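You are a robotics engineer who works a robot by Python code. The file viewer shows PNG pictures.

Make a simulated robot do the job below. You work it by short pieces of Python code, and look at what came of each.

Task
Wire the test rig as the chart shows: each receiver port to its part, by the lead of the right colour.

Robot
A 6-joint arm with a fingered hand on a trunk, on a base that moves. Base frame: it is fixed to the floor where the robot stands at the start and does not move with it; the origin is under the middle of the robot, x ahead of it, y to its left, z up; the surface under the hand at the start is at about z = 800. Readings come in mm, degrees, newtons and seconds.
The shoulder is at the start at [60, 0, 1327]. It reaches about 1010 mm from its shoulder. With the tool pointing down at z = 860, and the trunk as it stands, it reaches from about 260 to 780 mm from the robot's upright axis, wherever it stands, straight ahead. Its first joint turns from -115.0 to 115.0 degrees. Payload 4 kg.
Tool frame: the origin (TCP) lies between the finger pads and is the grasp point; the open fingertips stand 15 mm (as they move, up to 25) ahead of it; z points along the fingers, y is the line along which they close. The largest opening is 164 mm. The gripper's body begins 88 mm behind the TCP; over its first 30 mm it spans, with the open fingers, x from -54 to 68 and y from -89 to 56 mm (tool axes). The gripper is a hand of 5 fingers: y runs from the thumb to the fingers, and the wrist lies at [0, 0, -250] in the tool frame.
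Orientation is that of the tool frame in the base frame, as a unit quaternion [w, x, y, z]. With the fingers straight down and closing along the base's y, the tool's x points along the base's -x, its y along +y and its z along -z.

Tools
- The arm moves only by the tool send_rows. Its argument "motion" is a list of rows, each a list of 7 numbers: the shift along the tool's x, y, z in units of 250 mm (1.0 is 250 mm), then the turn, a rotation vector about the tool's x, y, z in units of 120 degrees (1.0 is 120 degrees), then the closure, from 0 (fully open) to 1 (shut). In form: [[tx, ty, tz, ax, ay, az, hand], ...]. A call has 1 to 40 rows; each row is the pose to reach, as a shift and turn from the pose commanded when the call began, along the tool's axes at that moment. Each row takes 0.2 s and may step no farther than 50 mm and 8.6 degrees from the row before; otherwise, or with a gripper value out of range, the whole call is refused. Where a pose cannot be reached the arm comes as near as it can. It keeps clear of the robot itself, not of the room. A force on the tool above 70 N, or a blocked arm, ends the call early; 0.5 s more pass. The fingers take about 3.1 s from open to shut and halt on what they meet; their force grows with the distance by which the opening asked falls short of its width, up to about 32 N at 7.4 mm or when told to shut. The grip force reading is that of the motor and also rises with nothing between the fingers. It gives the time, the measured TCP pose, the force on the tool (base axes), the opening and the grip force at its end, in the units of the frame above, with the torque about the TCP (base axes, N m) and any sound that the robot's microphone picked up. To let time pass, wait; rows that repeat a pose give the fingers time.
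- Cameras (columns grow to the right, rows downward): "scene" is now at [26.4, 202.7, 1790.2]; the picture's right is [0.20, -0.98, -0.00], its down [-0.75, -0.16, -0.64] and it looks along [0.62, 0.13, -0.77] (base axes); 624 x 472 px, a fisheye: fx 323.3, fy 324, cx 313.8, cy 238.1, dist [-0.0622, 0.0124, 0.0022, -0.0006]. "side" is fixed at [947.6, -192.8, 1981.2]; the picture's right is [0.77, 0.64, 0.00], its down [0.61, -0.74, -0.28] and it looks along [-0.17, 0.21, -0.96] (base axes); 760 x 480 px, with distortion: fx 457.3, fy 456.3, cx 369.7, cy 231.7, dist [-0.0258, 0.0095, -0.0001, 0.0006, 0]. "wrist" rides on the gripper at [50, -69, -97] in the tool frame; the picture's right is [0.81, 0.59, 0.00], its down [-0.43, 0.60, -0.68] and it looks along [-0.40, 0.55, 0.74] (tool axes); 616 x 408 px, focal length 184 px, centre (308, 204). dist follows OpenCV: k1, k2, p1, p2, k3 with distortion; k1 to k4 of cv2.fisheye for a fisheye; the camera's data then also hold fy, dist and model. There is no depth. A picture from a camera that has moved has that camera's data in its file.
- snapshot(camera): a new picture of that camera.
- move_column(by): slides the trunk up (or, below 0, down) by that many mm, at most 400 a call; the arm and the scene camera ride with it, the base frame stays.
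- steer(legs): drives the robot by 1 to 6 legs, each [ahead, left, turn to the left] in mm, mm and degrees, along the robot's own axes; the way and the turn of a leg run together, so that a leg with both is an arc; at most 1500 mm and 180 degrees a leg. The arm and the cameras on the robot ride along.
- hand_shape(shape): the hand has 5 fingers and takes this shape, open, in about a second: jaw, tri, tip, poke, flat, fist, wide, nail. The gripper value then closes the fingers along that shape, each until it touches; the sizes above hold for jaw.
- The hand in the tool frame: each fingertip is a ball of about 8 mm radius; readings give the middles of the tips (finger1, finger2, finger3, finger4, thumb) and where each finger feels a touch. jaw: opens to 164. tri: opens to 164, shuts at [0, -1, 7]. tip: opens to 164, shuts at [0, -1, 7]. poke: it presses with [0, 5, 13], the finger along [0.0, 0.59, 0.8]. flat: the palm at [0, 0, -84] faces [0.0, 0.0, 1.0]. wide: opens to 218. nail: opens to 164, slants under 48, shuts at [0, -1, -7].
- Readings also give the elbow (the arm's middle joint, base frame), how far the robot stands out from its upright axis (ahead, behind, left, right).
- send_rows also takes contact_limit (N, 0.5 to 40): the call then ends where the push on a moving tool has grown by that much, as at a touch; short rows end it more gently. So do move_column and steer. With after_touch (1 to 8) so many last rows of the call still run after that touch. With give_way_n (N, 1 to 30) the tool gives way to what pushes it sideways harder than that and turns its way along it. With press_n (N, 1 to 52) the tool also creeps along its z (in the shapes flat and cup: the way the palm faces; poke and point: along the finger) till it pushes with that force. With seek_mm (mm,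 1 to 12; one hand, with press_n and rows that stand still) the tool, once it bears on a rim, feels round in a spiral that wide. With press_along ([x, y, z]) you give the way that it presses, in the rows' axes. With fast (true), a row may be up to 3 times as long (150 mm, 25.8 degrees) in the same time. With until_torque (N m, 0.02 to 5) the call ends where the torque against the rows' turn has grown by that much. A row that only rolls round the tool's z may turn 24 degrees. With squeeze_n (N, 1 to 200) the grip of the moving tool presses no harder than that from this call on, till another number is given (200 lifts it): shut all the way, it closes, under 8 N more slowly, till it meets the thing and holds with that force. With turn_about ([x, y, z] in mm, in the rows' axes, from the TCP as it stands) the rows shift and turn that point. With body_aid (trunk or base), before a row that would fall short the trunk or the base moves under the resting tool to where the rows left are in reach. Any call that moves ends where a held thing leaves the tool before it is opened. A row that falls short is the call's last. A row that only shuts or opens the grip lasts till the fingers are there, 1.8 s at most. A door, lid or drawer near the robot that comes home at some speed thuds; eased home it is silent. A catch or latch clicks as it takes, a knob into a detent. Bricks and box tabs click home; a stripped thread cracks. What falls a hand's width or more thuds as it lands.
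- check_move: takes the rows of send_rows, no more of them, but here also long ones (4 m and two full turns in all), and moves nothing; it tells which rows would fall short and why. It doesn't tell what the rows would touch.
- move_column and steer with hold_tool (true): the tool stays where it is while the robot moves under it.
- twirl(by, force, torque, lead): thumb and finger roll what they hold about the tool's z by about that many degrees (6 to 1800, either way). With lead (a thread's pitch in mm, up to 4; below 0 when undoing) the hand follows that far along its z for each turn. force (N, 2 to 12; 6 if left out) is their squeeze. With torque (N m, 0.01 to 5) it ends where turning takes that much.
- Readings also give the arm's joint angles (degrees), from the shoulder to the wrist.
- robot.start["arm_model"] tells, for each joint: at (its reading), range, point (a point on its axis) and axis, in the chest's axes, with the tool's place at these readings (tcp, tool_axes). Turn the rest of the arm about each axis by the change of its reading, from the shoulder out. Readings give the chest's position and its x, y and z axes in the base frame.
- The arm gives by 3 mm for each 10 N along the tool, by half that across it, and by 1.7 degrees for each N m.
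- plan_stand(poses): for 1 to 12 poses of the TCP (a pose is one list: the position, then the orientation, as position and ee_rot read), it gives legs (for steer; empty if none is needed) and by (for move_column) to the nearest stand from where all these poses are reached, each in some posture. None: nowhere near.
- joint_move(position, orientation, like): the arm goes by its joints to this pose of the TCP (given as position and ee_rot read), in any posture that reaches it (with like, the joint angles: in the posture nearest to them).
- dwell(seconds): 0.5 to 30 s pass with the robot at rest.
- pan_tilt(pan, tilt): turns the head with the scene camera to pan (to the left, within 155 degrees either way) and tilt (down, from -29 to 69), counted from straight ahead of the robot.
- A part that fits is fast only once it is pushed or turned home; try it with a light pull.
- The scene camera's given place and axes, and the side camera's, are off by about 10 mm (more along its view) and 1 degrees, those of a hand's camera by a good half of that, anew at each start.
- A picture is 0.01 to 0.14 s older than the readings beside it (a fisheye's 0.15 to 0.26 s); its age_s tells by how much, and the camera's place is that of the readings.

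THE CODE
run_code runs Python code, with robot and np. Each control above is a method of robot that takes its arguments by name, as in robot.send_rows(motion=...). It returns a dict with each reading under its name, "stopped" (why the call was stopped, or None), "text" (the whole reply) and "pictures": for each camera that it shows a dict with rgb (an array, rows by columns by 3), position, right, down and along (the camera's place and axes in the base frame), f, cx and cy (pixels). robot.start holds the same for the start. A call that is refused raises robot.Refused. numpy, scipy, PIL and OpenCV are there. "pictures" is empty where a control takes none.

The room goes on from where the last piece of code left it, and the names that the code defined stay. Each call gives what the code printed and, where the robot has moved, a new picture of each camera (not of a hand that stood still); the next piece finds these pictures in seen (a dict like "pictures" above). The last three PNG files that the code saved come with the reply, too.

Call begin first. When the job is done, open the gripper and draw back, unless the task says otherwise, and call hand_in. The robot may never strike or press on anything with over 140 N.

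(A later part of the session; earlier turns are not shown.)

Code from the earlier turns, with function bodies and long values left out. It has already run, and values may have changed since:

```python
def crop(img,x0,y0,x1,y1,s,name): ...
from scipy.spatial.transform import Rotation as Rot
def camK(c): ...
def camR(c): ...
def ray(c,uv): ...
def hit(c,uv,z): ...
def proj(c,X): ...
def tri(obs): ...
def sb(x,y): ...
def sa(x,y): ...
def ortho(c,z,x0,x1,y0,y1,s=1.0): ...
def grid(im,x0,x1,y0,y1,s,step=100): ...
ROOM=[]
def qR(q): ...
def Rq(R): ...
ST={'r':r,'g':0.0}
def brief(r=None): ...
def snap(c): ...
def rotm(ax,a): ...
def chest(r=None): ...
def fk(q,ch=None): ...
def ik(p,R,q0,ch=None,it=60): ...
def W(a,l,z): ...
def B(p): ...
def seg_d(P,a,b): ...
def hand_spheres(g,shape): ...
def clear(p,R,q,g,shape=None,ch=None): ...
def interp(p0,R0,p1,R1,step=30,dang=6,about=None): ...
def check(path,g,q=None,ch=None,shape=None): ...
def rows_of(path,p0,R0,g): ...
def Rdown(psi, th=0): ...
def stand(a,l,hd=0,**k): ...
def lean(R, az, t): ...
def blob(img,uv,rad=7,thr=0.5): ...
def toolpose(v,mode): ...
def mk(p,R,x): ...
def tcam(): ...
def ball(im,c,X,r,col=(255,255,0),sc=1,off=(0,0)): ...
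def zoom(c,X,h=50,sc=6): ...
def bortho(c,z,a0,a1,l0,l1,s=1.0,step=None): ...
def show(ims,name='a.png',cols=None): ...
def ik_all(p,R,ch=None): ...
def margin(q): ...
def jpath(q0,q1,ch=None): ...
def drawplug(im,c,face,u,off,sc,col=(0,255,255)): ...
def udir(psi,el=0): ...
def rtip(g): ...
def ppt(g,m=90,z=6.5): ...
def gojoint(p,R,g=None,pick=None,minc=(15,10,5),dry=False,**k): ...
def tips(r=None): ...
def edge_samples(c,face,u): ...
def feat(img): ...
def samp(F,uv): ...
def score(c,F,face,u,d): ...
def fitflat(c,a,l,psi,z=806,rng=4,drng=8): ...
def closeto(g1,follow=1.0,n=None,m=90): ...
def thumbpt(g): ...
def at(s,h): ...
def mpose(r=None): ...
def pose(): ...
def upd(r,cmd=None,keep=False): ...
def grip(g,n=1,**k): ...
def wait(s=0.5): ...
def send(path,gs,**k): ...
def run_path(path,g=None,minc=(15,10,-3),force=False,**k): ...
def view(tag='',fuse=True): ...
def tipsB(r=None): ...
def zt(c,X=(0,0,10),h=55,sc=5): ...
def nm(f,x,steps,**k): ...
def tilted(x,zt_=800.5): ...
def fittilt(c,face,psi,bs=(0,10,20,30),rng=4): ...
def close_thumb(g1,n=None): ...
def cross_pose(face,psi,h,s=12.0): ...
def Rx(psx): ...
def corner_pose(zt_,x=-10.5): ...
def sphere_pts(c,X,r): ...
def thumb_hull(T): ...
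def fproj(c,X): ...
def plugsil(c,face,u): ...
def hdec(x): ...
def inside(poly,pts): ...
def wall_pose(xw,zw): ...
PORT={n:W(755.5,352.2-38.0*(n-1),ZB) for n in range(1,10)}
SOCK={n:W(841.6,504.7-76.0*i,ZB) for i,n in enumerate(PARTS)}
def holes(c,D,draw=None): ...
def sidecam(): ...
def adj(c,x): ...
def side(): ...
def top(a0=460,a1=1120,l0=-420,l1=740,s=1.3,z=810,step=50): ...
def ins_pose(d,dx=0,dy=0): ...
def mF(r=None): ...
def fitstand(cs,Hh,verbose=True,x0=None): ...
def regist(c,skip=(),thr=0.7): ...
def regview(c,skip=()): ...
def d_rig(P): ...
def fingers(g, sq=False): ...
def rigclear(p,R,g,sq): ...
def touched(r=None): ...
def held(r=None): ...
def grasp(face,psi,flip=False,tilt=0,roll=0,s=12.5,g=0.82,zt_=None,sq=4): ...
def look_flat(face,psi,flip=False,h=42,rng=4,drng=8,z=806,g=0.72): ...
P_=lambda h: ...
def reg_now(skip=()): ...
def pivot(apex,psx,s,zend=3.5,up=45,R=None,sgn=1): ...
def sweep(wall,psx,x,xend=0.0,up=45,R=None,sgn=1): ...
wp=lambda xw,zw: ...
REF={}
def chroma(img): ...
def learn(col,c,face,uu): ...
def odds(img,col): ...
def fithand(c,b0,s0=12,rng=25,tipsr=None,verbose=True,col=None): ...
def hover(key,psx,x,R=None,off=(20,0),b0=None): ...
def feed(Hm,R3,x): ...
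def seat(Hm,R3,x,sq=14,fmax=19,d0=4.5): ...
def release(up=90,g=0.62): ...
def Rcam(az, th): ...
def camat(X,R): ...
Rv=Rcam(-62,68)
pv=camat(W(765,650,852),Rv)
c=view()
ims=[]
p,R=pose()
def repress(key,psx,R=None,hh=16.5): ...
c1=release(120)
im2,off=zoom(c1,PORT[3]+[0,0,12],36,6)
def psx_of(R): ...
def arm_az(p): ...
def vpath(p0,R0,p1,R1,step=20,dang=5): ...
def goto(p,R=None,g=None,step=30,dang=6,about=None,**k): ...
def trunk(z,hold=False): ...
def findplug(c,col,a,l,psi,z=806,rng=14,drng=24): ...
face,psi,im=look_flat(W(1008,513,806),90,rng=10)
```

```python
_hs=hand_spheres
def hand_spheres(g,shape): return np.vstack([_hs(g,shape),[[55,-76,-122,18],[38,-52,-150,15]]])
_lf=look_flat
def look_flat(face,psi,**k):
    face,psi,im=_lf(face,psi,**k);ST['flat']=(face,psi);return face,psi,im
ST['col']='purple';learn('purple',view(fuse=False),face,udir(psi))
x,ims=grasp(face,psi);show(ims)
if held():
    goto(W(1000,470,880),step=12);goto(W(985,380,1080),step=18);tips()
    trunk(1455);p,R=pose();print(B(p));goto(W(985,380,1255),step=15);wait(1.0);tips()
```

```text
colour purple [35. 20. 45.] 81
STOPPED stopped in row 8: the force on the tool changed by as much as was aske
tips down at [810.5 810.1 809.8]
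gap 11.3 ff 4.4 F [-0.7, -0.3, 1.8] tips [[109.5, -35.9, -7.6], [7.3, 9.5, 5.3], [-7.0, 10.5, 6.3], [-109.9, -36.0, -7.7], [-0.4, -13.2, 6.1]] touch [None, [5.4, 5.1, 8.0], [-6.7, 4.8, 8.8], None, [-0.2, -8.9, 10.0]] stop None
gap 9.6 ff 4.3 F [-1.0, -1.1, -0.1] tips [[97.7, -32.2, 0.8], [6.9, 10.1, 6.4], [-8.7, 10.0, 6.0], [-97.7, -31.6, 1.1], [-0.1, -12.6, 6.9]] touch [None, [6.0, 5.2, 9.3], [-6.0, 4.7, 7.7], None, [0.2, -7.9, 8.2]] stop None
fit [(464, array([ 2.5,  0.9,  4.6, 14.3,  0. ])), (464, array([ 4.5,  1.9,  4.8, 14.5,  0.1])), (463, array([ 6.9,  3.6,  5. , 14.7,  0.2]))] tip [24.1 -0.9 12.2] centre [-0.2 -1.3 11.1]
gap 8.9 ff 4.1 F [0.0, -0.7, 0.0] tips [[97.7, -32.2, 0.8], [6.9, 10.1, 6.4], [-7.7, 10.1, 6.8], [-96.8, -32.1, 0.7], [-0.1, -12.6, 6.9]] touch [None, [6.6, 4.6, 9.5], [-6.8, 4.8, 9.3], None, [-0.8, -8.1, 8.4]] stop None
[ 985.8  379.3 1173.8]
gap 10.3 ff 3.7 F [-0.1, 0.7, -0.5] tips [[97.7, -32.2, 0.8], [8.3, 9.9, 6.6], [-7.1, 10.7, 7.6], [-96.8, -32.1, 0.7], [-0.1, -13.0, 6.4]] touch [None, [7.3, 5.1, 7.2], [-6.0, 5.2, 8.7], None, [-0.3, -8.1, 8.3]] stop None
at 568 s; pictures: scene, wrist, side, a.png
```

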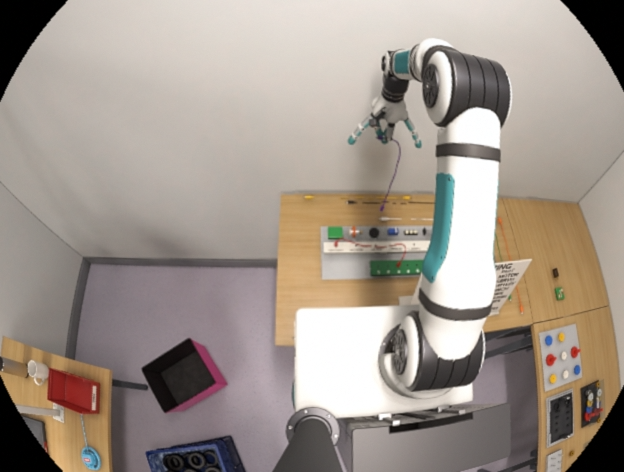

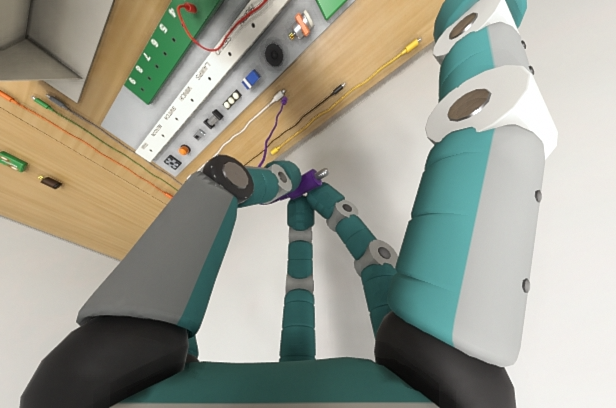

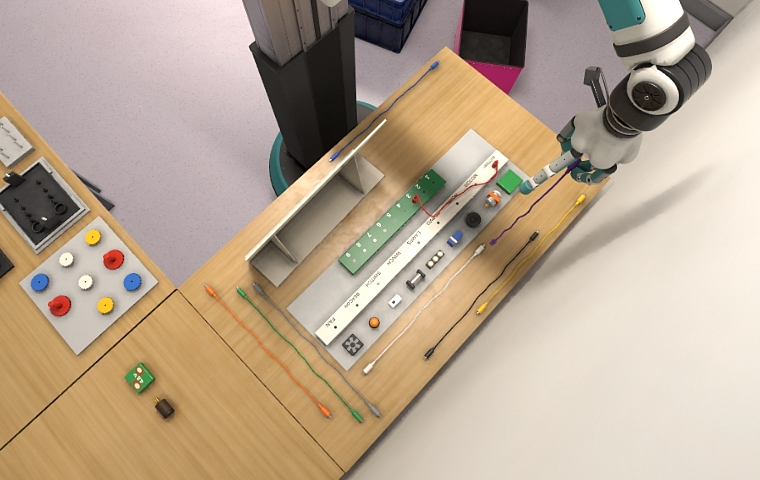

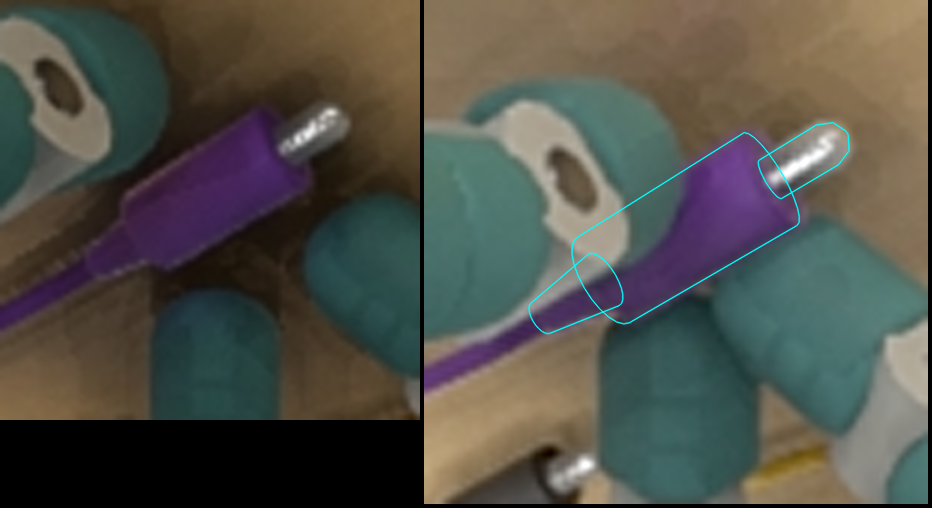

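```python
c=view();sd=side();Xb,e=tri([(sd,(493,242)),(c,(284,101))]);p,R=pose();relT=R.T@(Xb-p);print(B(Xb),e,relT)
def lay(tgt,psx,relT,toward):
    # set the hanging plug down at tgt, then lay the cord toward a point
    R=Rx(psx);p=pose()[0];q=W(tgt[0],tgt[1],801+24)-R@relT
    goto(np.r_[q[:2],p[2]],R,step=14,dang=4);wait(1.5)
    goto(q+[0,0,3],R,step=8);d=W(toward[0]-tgt[0],toward[1]-tgt[1],0);d/=np.linalg.norm(d)
    goto(q+d*30-[0,0,28],R,step=6);goto(q+d*65-[0,0,85],R,step=10);return q,d
goto(W(960,640,1270),Rx(100),step=15);goto(W(760,640,1270),Rx(120),step=15)
q,d=lay((645,490),140,relT,(730,380));tips();print(B(pose()[0]))
trunk(1360);print(B(pose()[0]))
goto(W(700,400,930),Rx(155),step=14);tips()
show([top(460,950,200,740,1.8,806)])
```

```text
[979.5 320.4 868.2] [0.2024943404533834, 0.23507192013612757] [-59.   -3.1 387.3]
Traceback (most recent call last):
  File "code66", line 10, in <module>
    q,d=lay((645,490),140,relT,(730,380));tips();print(B(pose()[0]))
        ~~~^^^^^^^^^^^^^^^^^^^^^^^^^^^^^^
  File "code66", line 6, in lay
    goto(np.r_[q[:2],p[2]],R,step=14,dang=4);wait(1.5)
    ~~~~^^^^^^^^^^^^^^^^^^^^^^^^^^^^^^^^^^^^
  File "code64", line 14, in goto
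    r=run_path(vpath(p0,R0,p,R,step,dang) if big else interp(p0,R0,p,R,step,dang,about),g,**k)
  File "code23", line 27, in run_path
    raise RuntimeError(f'path not ok: clear {m} err {e:.4f} jump {j:.0f} q {q}')
RuntimeError: path not ok: clear [229.6 288.5 455. ] err 0.0768 jump 3 q [-26.8  -7.8   0.  147.    0.2  38.8 -23.2]
at 576 s; pictures: scene, wrist, side
```

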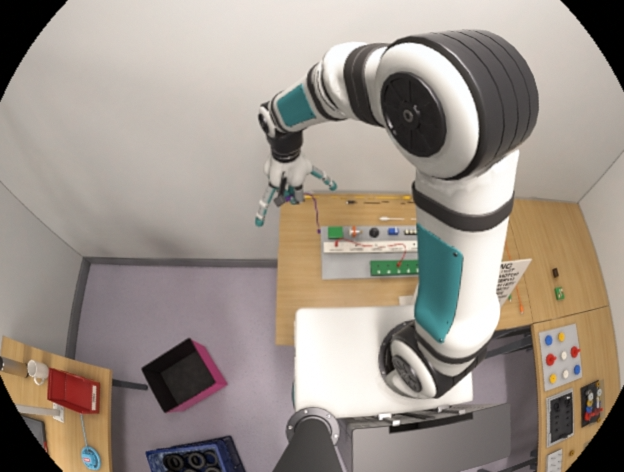

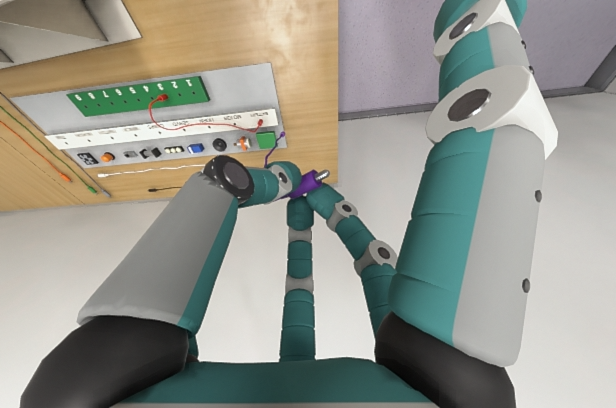

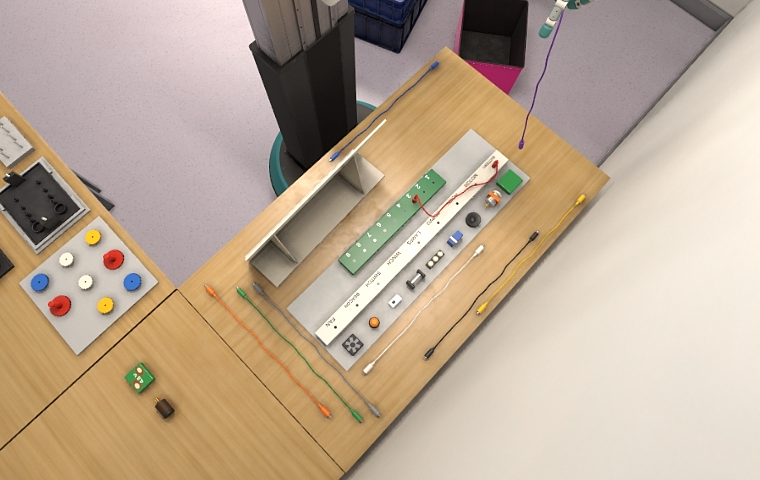

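```python
wait(2)
stand(170,400,hold_tool=True);wait(1);tips()
q,d=lay((645,490),140,relT,(730,380));tips();print(B(pose()[0]))
goto(W(680,430,1040),Rx(150),step=14)
trunk(1370);print(B(pose()[0]))
goto(W(705,395,910),Rx(160),step=14);tips()
show([top(460,950,200,740,1.8,806)])
```

```text
stand [297.7 403.3] 0.09999999999999964 stopped in leg 1: the held thing left the tool; the commanded pose is now the measured one
gap 0.0 ff 3.6 F [0.2, 0.0, 0.4] tips [[97.7, -32.2, 0.8], [6.2, 6.1, 9.4], [-6.6, 6.4, 8.6], [-98.1, -32.0, 1.2], [0.7, -5.1, 5.8]] touch None stop None
Traceback (most recent call last):
  File "code67", line 4, in <module>
    q,d=lay((645,490),140,relT,(730,380));tips();print(B(pose()[0]))
        ~~~^^^^^^^^^^^^^^^^^^^^^^^^^^^^^^
  File "code66", line 6, in lay
    goto(np.r_[q[:2],p[2]],R,step=14,dang=4);wait(1.5)
    ~~~~^^^^^^^^^^^^^^^^^^^^^^^^^^^^^^^^^^^^
  File "code64", line 14, in goto
    r=run_path(vpath(p0,R0,p,R,step,dang) if big else interp(p0,R0,p,R,step,dang,about),g,**k)
  File "code23", line 27, in run_path
    raise RuntimeError(f'path not ok: clear {m} err {e:.4f} jump {j:.0f} q {q}')
RuntimeError: path not ok: clear [229.8 288.4 455.3] err 0.0807 jump 3 q [-27.1  -8.1   0.  147.    0.1  39.  -22.9]
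at 584 s; pictures: scene, wrist, side
```

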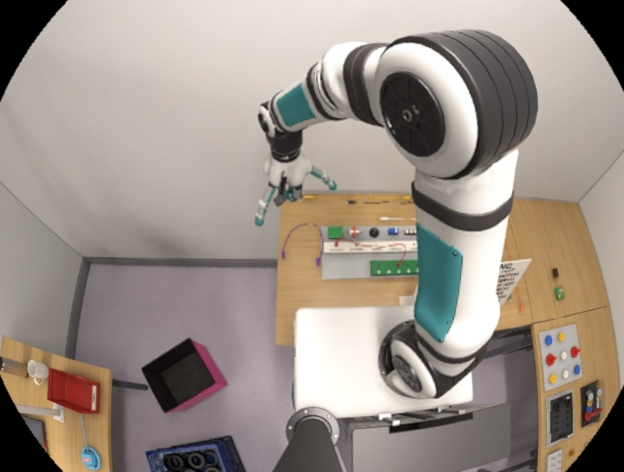

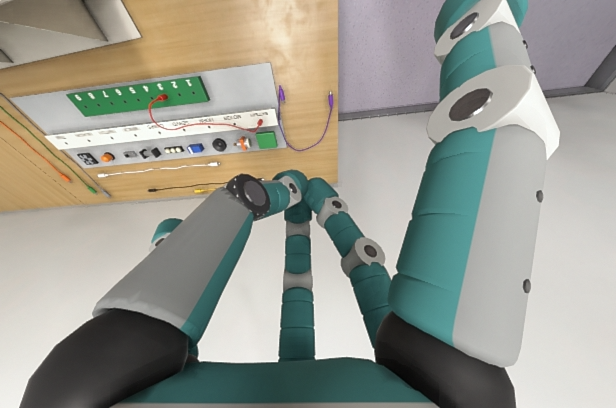

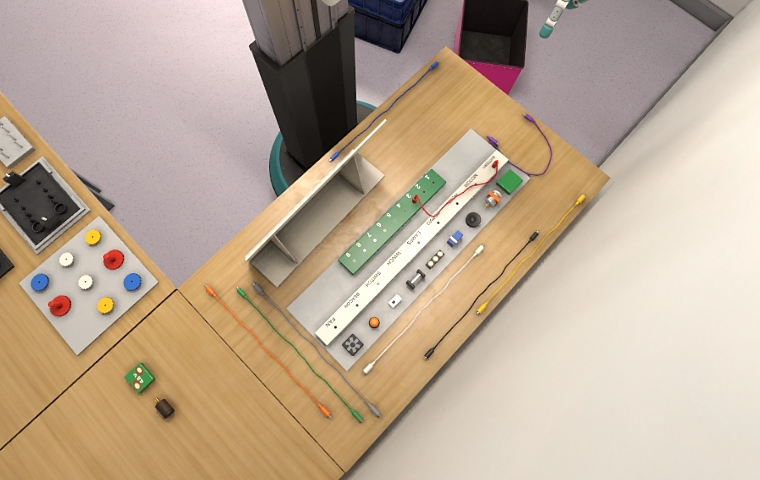

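```python
MISHAPS=['purple lead slipped from the fingers and fell ~45 cm onto the bench (t=583)']
grip(0.72,3,squeeze_n=200)
goto(W(800,620,1120),Rx(150));trunk(1340)
stand(200,430)
goto(W(780,630,930),Rx(170));wait();c=view()
show([bortho(c,806,720,960,520,730,4,20),top(720,960,520,730,4,806,20)])
```

```text
stand [201.4 429.9] 0.5999999999999996 None
at 596 s; pictures: scene, wrist, side, a.png
```

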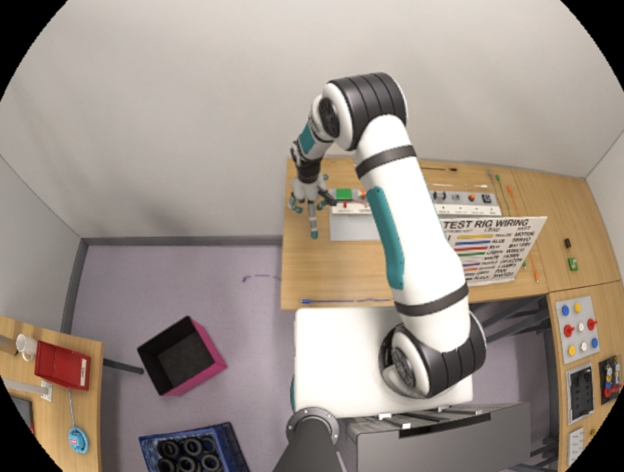

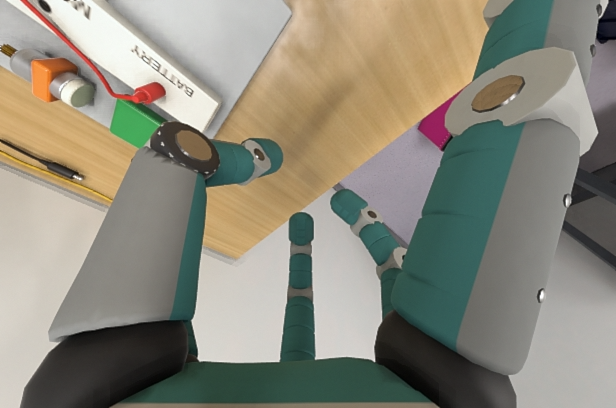

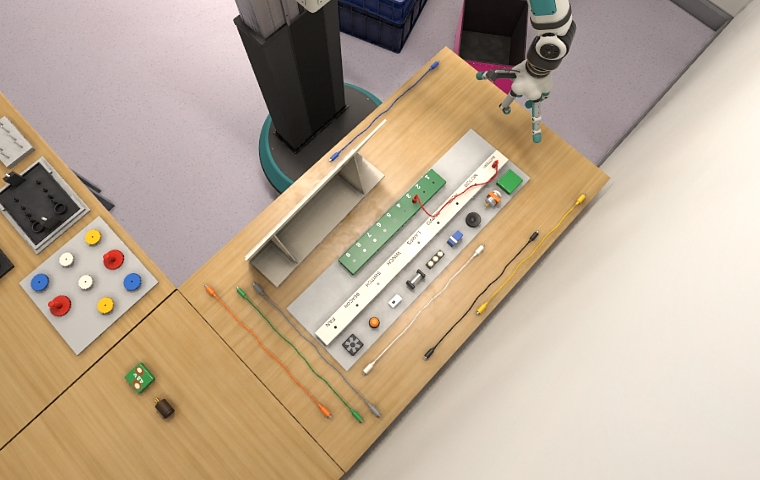

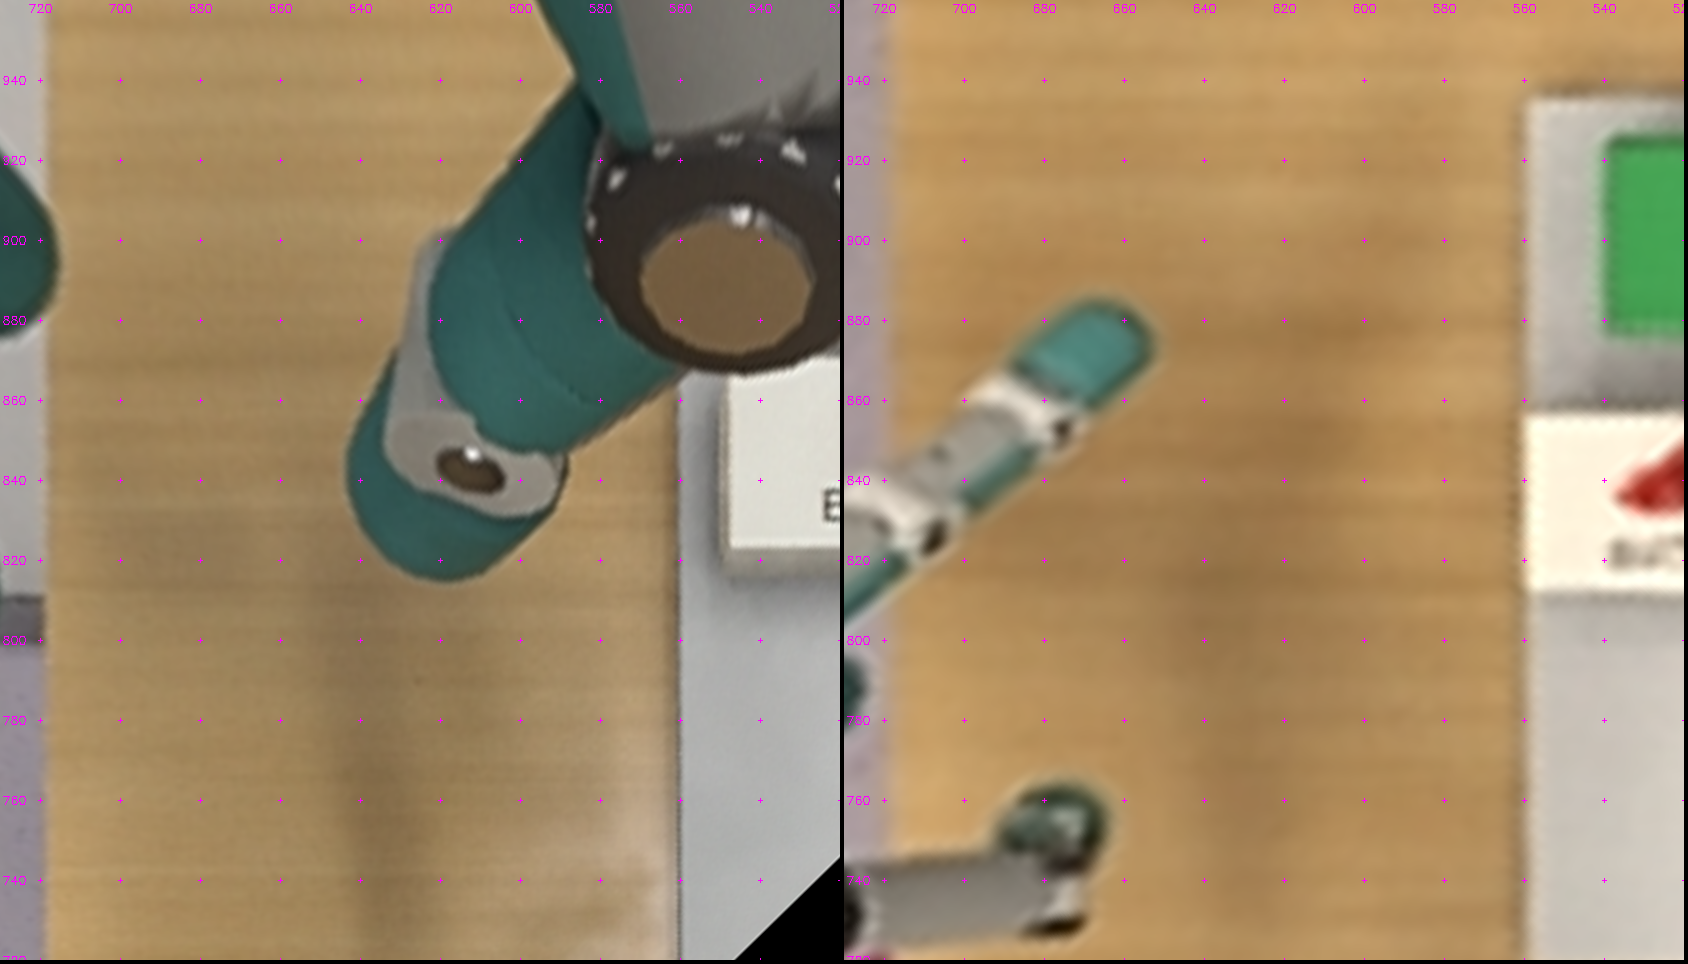

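```python
MISHAPS.append('purple lead then ended on the floor left of the bench')
c=seen['scene'];print(B(hit(c,(246,279),5)),B(hit(c,(280,281),5)))
goto(W(640,560,1050),Rx(150))
upd(robot.pan_tilt(pan=45,tilt=62));c=snap('scene')
show([bortho(c,3,0,1250,450,1900,0.8,100)]);crop(c['rgb'],200,130,460,350,4,'b.png')
```

```text
[ 879.6 1023.7    5. ] [871.3 817.3   5. ]
at 599 s; pictures: scene, wrist, side, a.png, b.png
```

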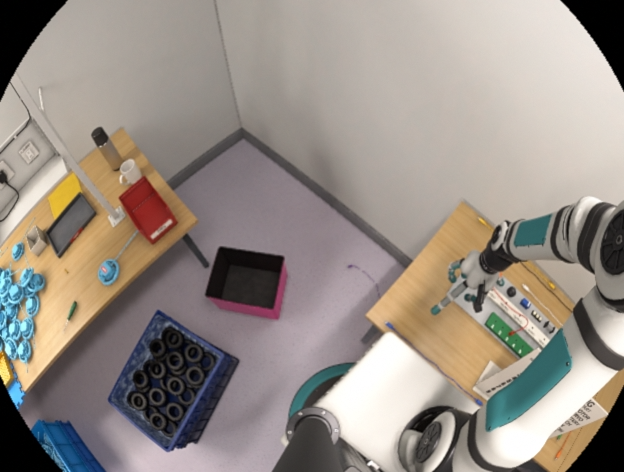

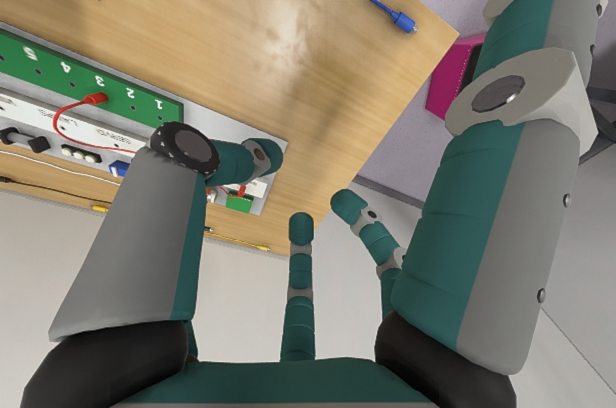

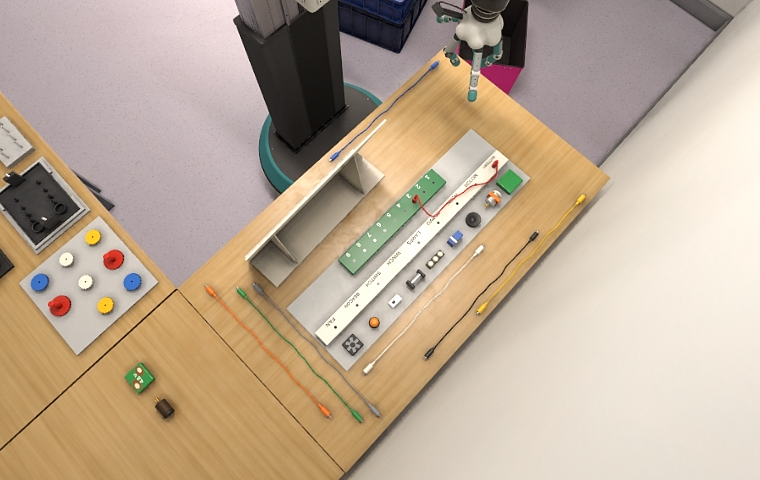

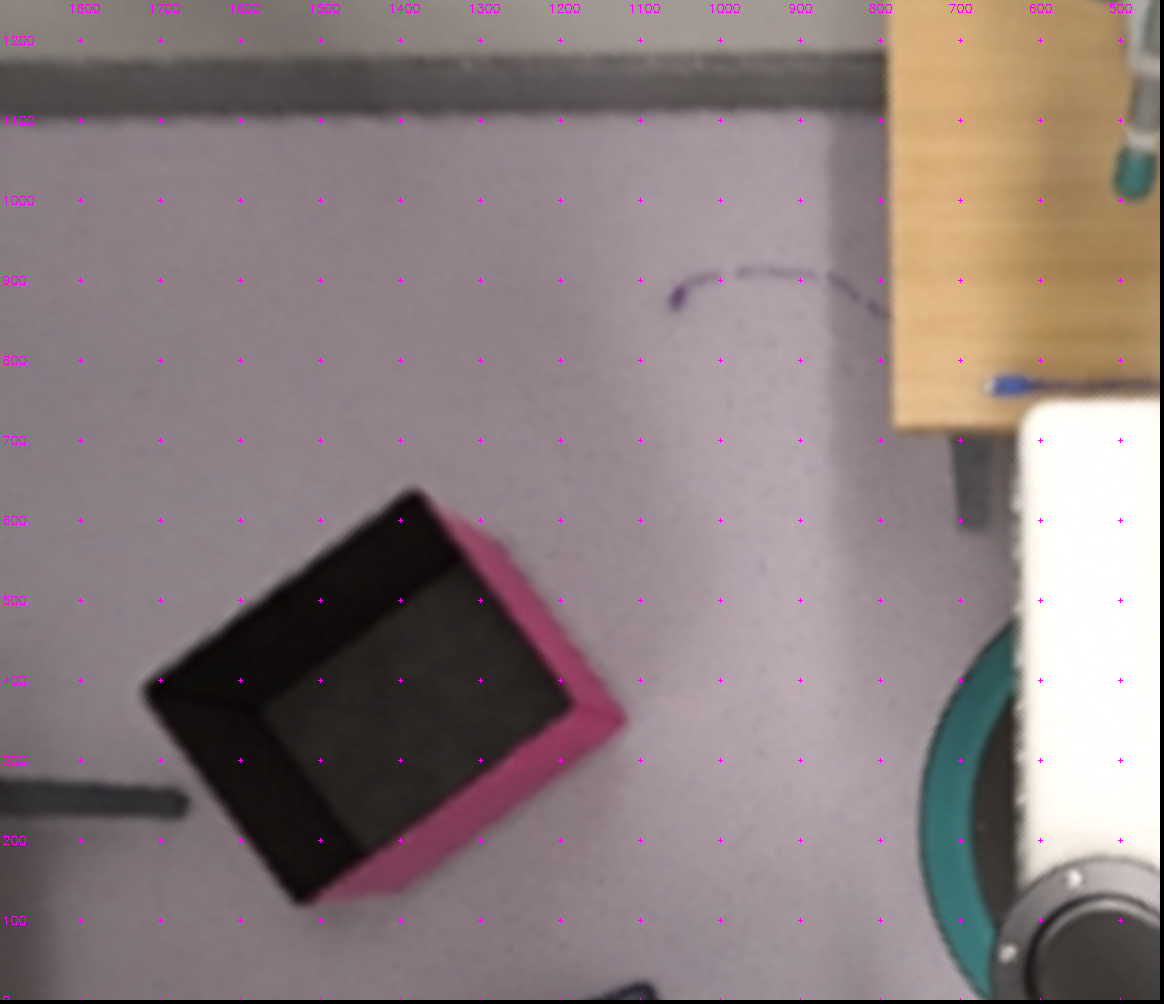

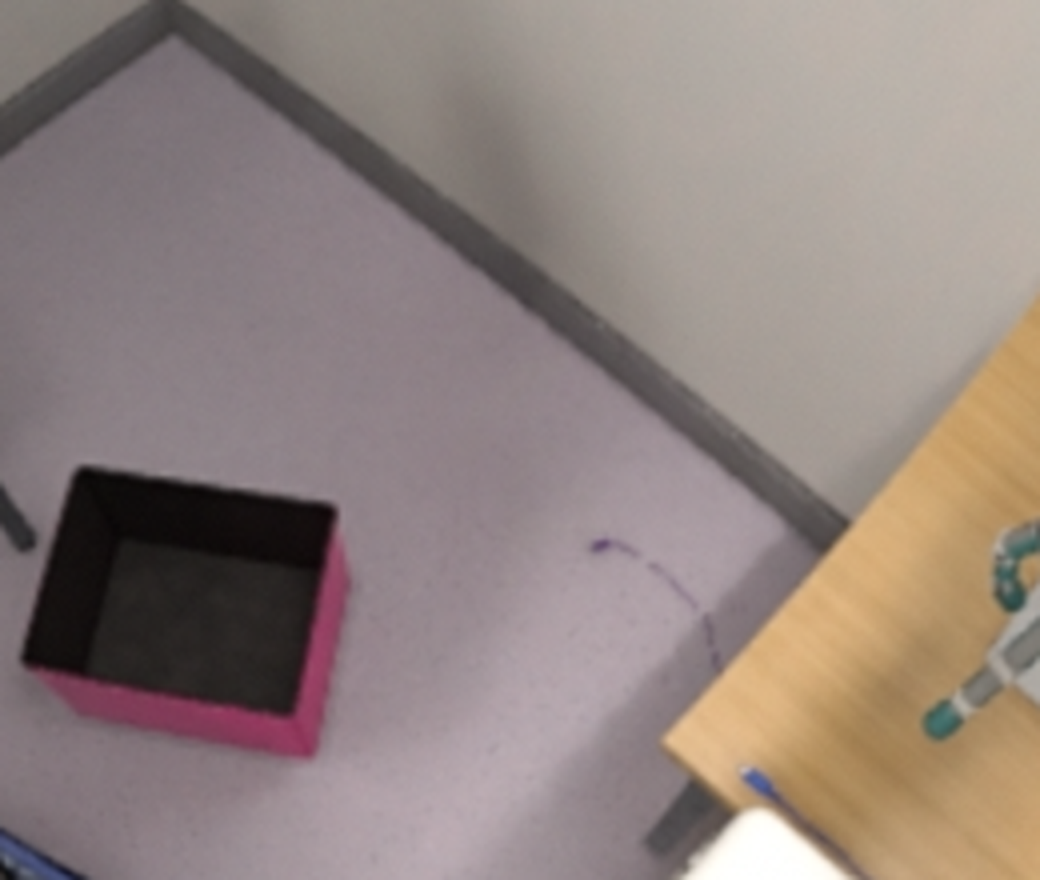

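```python
c=seen['scene'];r0=ROOM[0]
for n,u1,u0 in [('crate top A',(158,311),(246,244)),('crate top B',(223,352),(283,296)),('crate top C',(175,449),(198,357)),('bin top near',(274,309),(338,290)),('bin top far',(284,256),(370,257)),('bin foot',(278,319),(341,306))]:
    X,e=tri([(c,u1),(r0,u0)]);print(n,B(X),np.round(e,1))
print('crate foot',B(hit(c,(238,361),0)),B(hit(c,(196,443),0)),B(hit(r0,(289,322),0)),B(hit(r0,(209,368),0)))
show([bortho(c,0,-600,1150,300,1700,0.6,100),bortho(r0,0,-600,1150,300,1700,0.6,100)])
```

```text
crate top A [-121.1 1459.   376.3] [2.2 2. ]
crate top B [  15.2 1085.8  361.8] [1.9 1.8]
crate top C [-496.6  873.8  326.4] [3.4 3.4]
bin top near [ 334.8 1117.8  229.9] [3.4 3. ]
bin top far [ 580.3 1289.5  233.8] [0.7 0.6]
bin foot [ 341.2 1096.7   77.9] [0.3 0.3]
crate foot [  12.6 1088.6    0. ] [-527.1  884.     0. ] [  18.7 1111.4    0. ] [-517.3  913.2    0. ]
at 599 s; pictures: a.png
```

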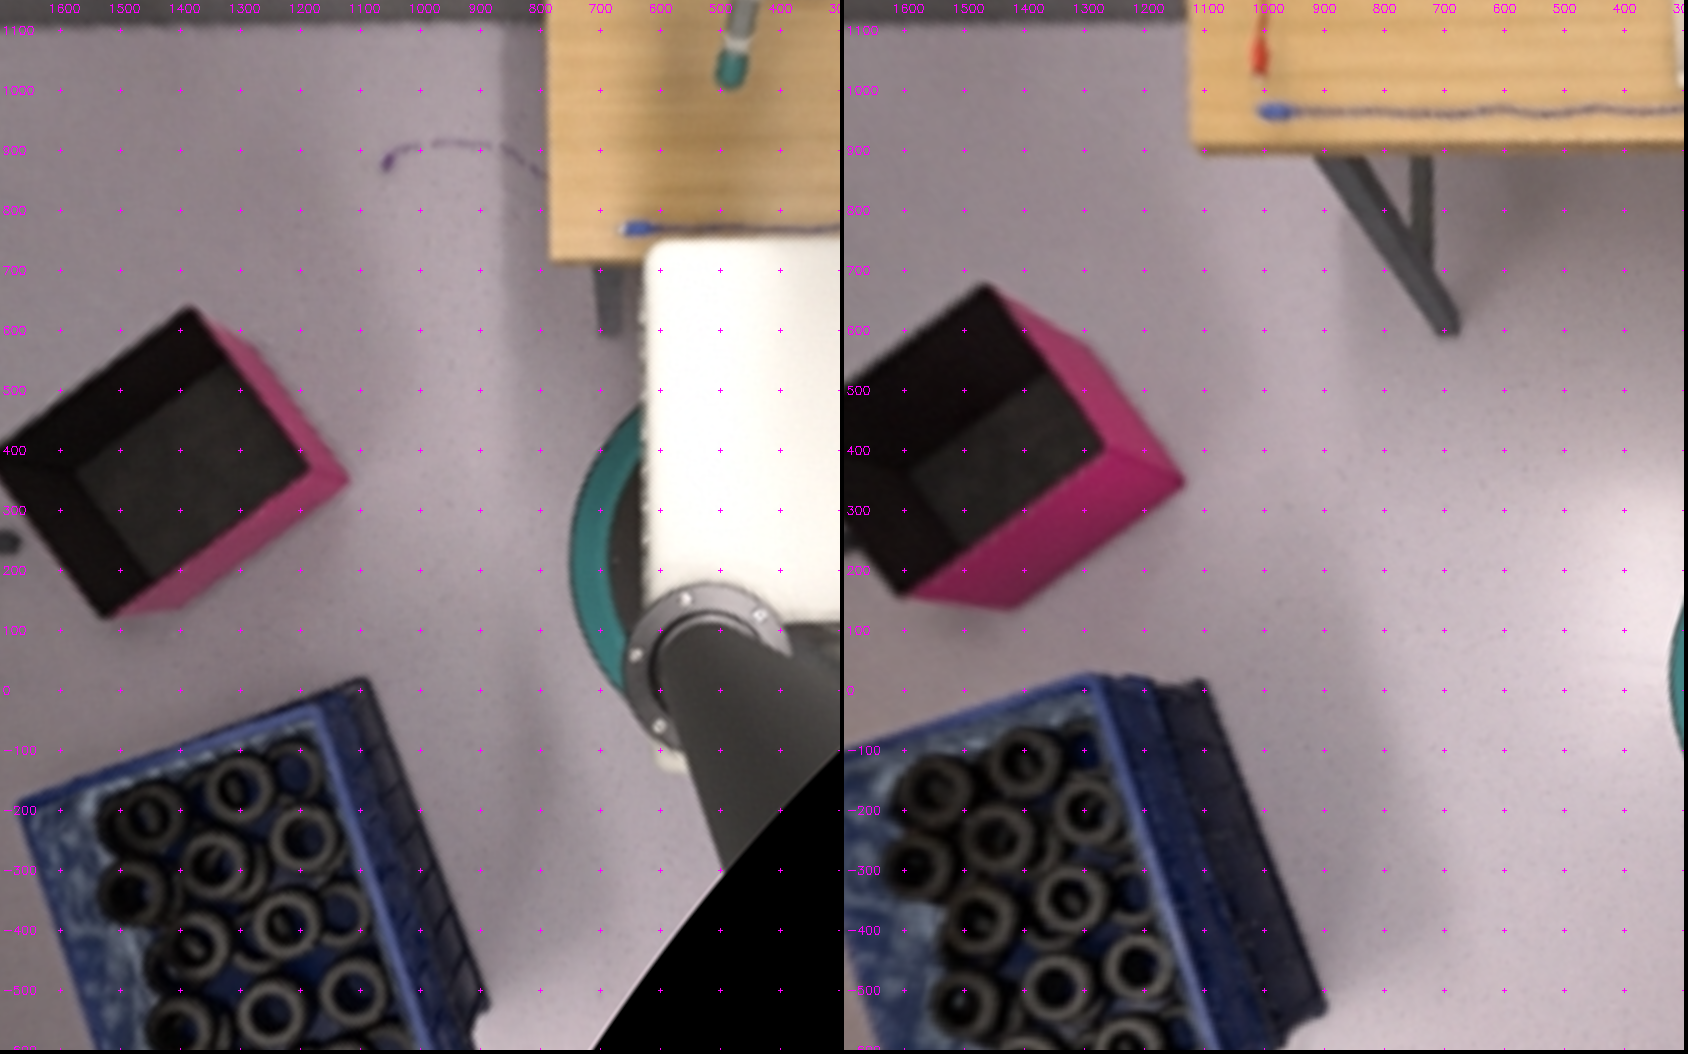

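```python
goto(W(650,540,1030),Rx(165))
stand(195,735)
upd(robot.hand_shape(shape='nail'));grip(0.72,3)
goto(W(850,1040,1040),Rx(165));brief()
c=snap('scene');show([bortho(c,3,400,1200,450,1400,1.0,100)])
for i in range(2):
    r=upd(robot.move_column(by=-300,contact_limit=10));print(r['stopped'],r['chest position'],B(r['elbow']),B(r['position']))
    if r['stopped']: break
upd(robot.pan_tilt(pan=15,tilt=55))
```

```text
stand [193.1 741.7] 0.20000000000000018 None
t 608.7 p [937.7, 961.3, 1040.4] F [0.3, 0.0, 0.4] T [-0.04, -0.03, -0.01] gap 47.1 ff 0.0 q [-26.3, 56.4, 0.0, 70.5, -0.2, 53.0, -48.3] stop None
   > joints allow a turn about the tool's z of: [220.0, -120.0]
None [261.1, 723.9, 1043.4] [ 540.7  879.5 1201. ] [ 849.9 1039.3  739.8]
None [260.9, 723.3, 741.5] [539.9 885.3 906.2] [ 849.3 1037.6  442.1]
at 648 s; pictures: scene, wrist, side, a.png
```

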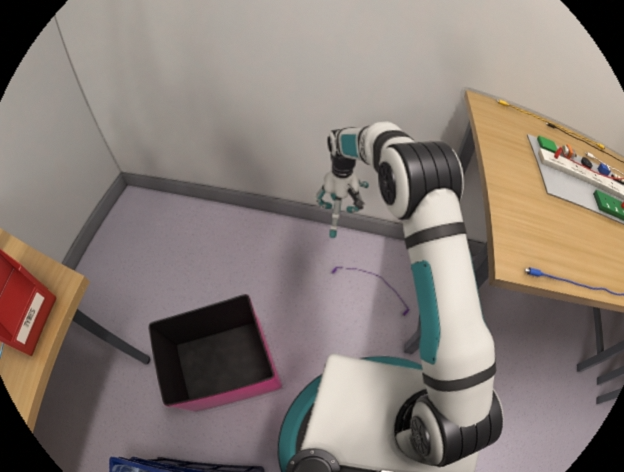

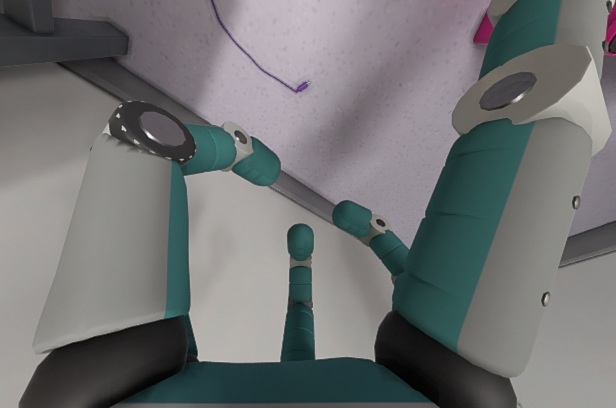

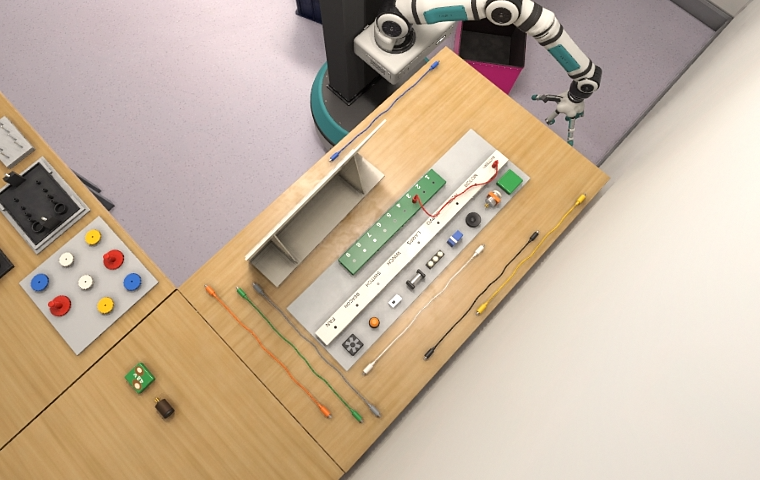

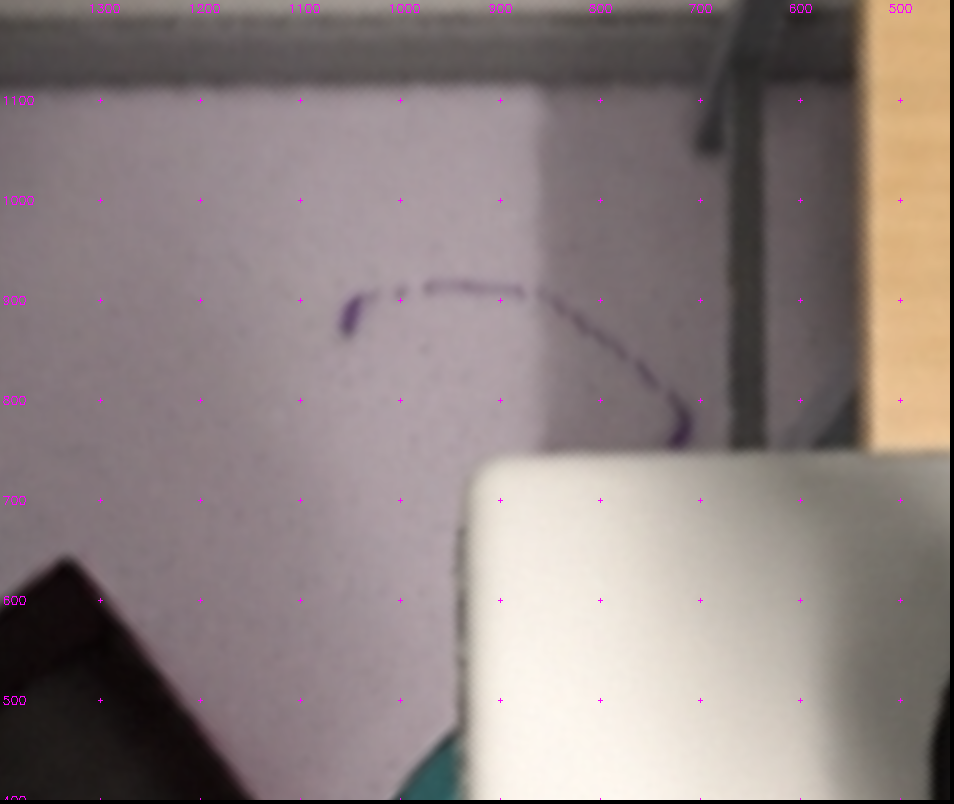

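```python
ST['floor']=True
_clear=clear
def clear(p,R,q,g,shape=None,ch=None):
    m=_clear(p,R,q,g,shape,ch)
    if ST.get('floor'): m[2]+=800
    return m
print(ST['r']['trunk travel left (down, up)'])
trunk(482);brief()
goto(W(875,1045,90),Rx(165),step=15);wait();c=view()
show([bortho(c,6,820,940,990,1110,5,10)]);print(ST['r']['chest position'])
```

```text
[-269.0, 721.0]
t 652.2 p [936.1, 960.8, 181.4] F [0.2, -0.3, -0.1] T [-0.03, 0.03, 0.0] gap 47.1 ff 0.1 q [-26.3, 56.6, 0.0, 70.2, -0.2, 53.0, -48.2] stop None
[261.1, 721.5, 482.5]
at 655 s; pictures: scene, wrist, side, a.png
```

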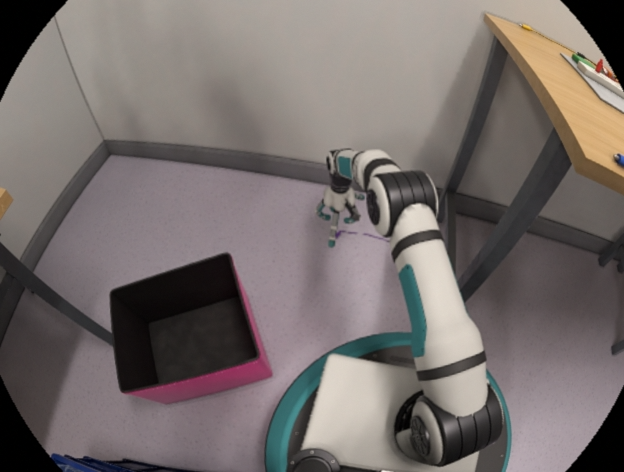

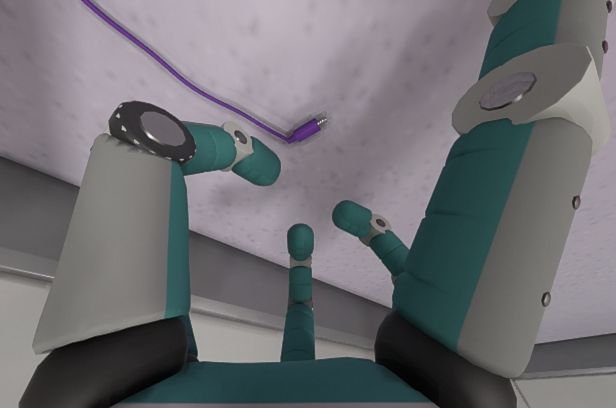

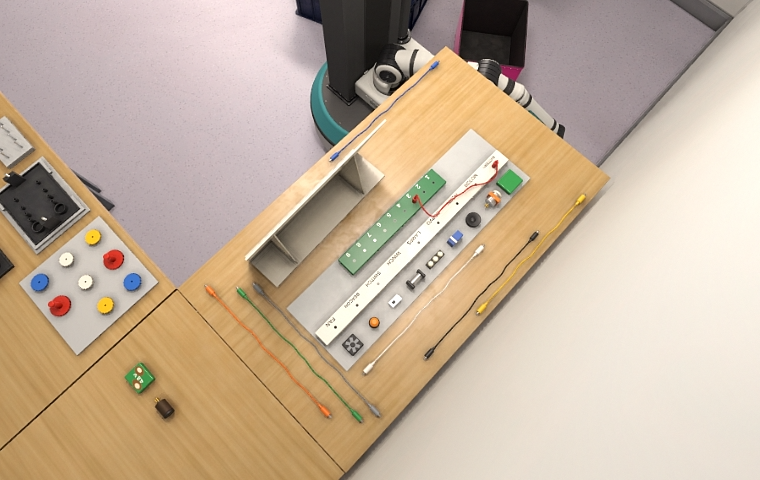

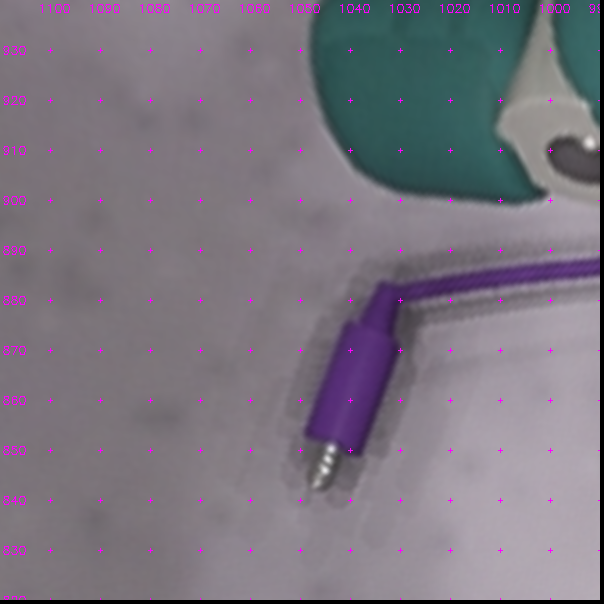

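```python
def nailgrasp(face,psi,zt_,flip=False,R=None,sq=6,g=0.84):
    u=udir(psi);R=Rx(psi+(180 if flip else 0)) if R is None else R
    P_=lambda h:np.r_[(face-11.8*u)[:2],zt_+h]-R@np.array([0,-1.4,-7])
    goto(P_(30),R,g=g,step=8);grip(g,2,squeeze_n=200);goto(P_(15),R,step=4)
    r=goto(P_(4),R,step=1.2,contact_limit=2.5,minc=(10,5,-30));print('tips at',tipsB()[:,2]-zt_)
    ims=[zt(view(fuse=False),X=(0,0,-3),h=42,sc=5)]
    r=upd(robot.send_rows(motion=[[0,0,0,0,0,0,g]]*4,press_n=3));print('pressed',tipsB()[:,2]-zt_,r['wrist_force'])
    r=upd(robot.send_rows(motion=[[0,0,0,0,0,0,1.0]]*5,press_n=3,squeeze_n=sq));ST['g']=1.0;tips()
    p,_=pose();r=goto(p+[0,0,24],R,step=6,minc=(10,5,-30));tips();ims.append(zt(view(fuse=False),X=(0,0,-3),h=42,sc=5))
    return ims
face,psi,sc=fitflat(c,851,1043.5,161,z=6);face,psi,im=look_flat(face,psi,z=6,h=34)
ims=nailgrasp(face,psi,0.0);show([im]+ims)
```

```text
plug [ 851.8 1042.9    6. ] 159.3 0.209
Traceback (most recent call last):
  File "code73", line 13, in <module>
    ims=nailgrasp(face,psi,0.0);show([im]+ims)
  File "code73", line 5, in nailgrasp
    goto(P_(30),R,g=g,step=8);grip(g,2,squeeze_n=200);goto(P_(15),R,step=4)
                                                      ~~~~^^^^^^^^^^^^^^^^^
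  File "code64", line 14, in goto
    r=run_path(vpath(p0,R0,p,R,step,dang) if big else interp(p0,R0,p,R,step,dang,about),g,**k)
  File "code23", line 27, in run_path
    raise RuntimeError(f'path not ok: clear {m} err {e:.4f} jump {j:.0f} q {q}')
RuntimeError: path not ok: clear [627.9 136.6  -7. ] err 0.0001 jump 1 q [-25.9  80.    0.   52.9   0.1  47.  -43.2]
at 659 s; pictures: scene, wrist, side
```

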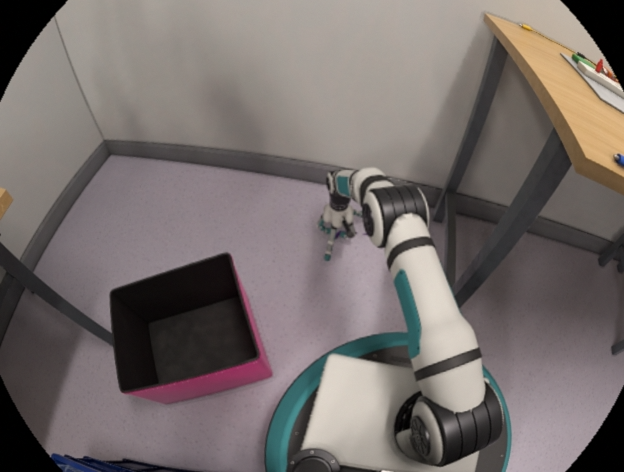

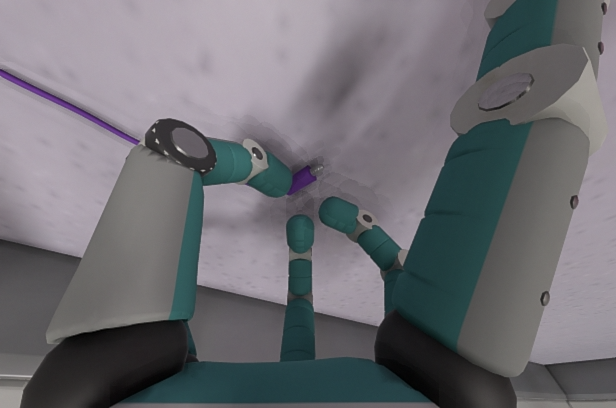

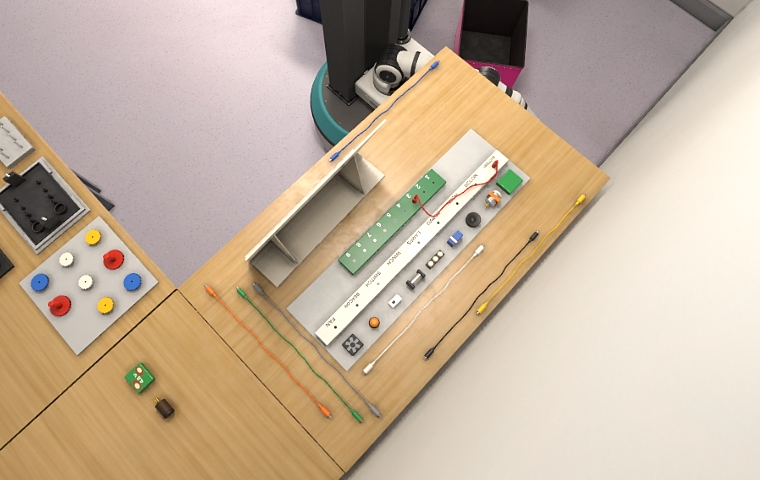

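```python
_hs2=hand_spheres
def hand_spheres(g,shape):
    S=_hs2(g,shape)
    if shape=='nail':
        for i in (1,2,4): S[5*i,2]=-7
    return S
ims=nailgrasp(face,psi,0.0);show(ims)
```

```text
STOPPED stopped in row 9: the force on the tool changed by as much as was aske
tips at [10.2  8.1  8.6 11.   7.6]
pressed [ 9.8  8.5  7.3 10.6  7.9] [-0.1, -0.2, 2.5]
gap 12.5 ff 5.9 F [0.5, 0.8, 3.8] tips [[108.1, -35.3, -6.9], [7.2, 10.9, -7.4], [-8.1, 10.5, -7.8], [-107.7, -34.6, -7.0], [0.0, -13.8, -8.2]] touch [[108.5, -34.9, -0.2], [6.7, 4.9, -7.1], [-6.8, 5.1, -7.2], [-108.5, -35.2, 0.7], [-0.2, -7.2, -7.3]] stop None
gap 12.1 ff 6.1 F [0.0, 0.2, 0.8] tips [[90.6, -29.5, 4.5], [7.6, 10.5, -9.0], [-8.2, 11.4, -7.9], [-91.1, -28.6, 4.2], [-0.2, -13.0, -8.1]] touch [None, [6.9, 5.8, -7.2], [-6.6, 4.5, -6.9], None, [0.2, -7.4, -7.9]] stop None
at 667 s; pictures: scene, wrist, side, a.png
```

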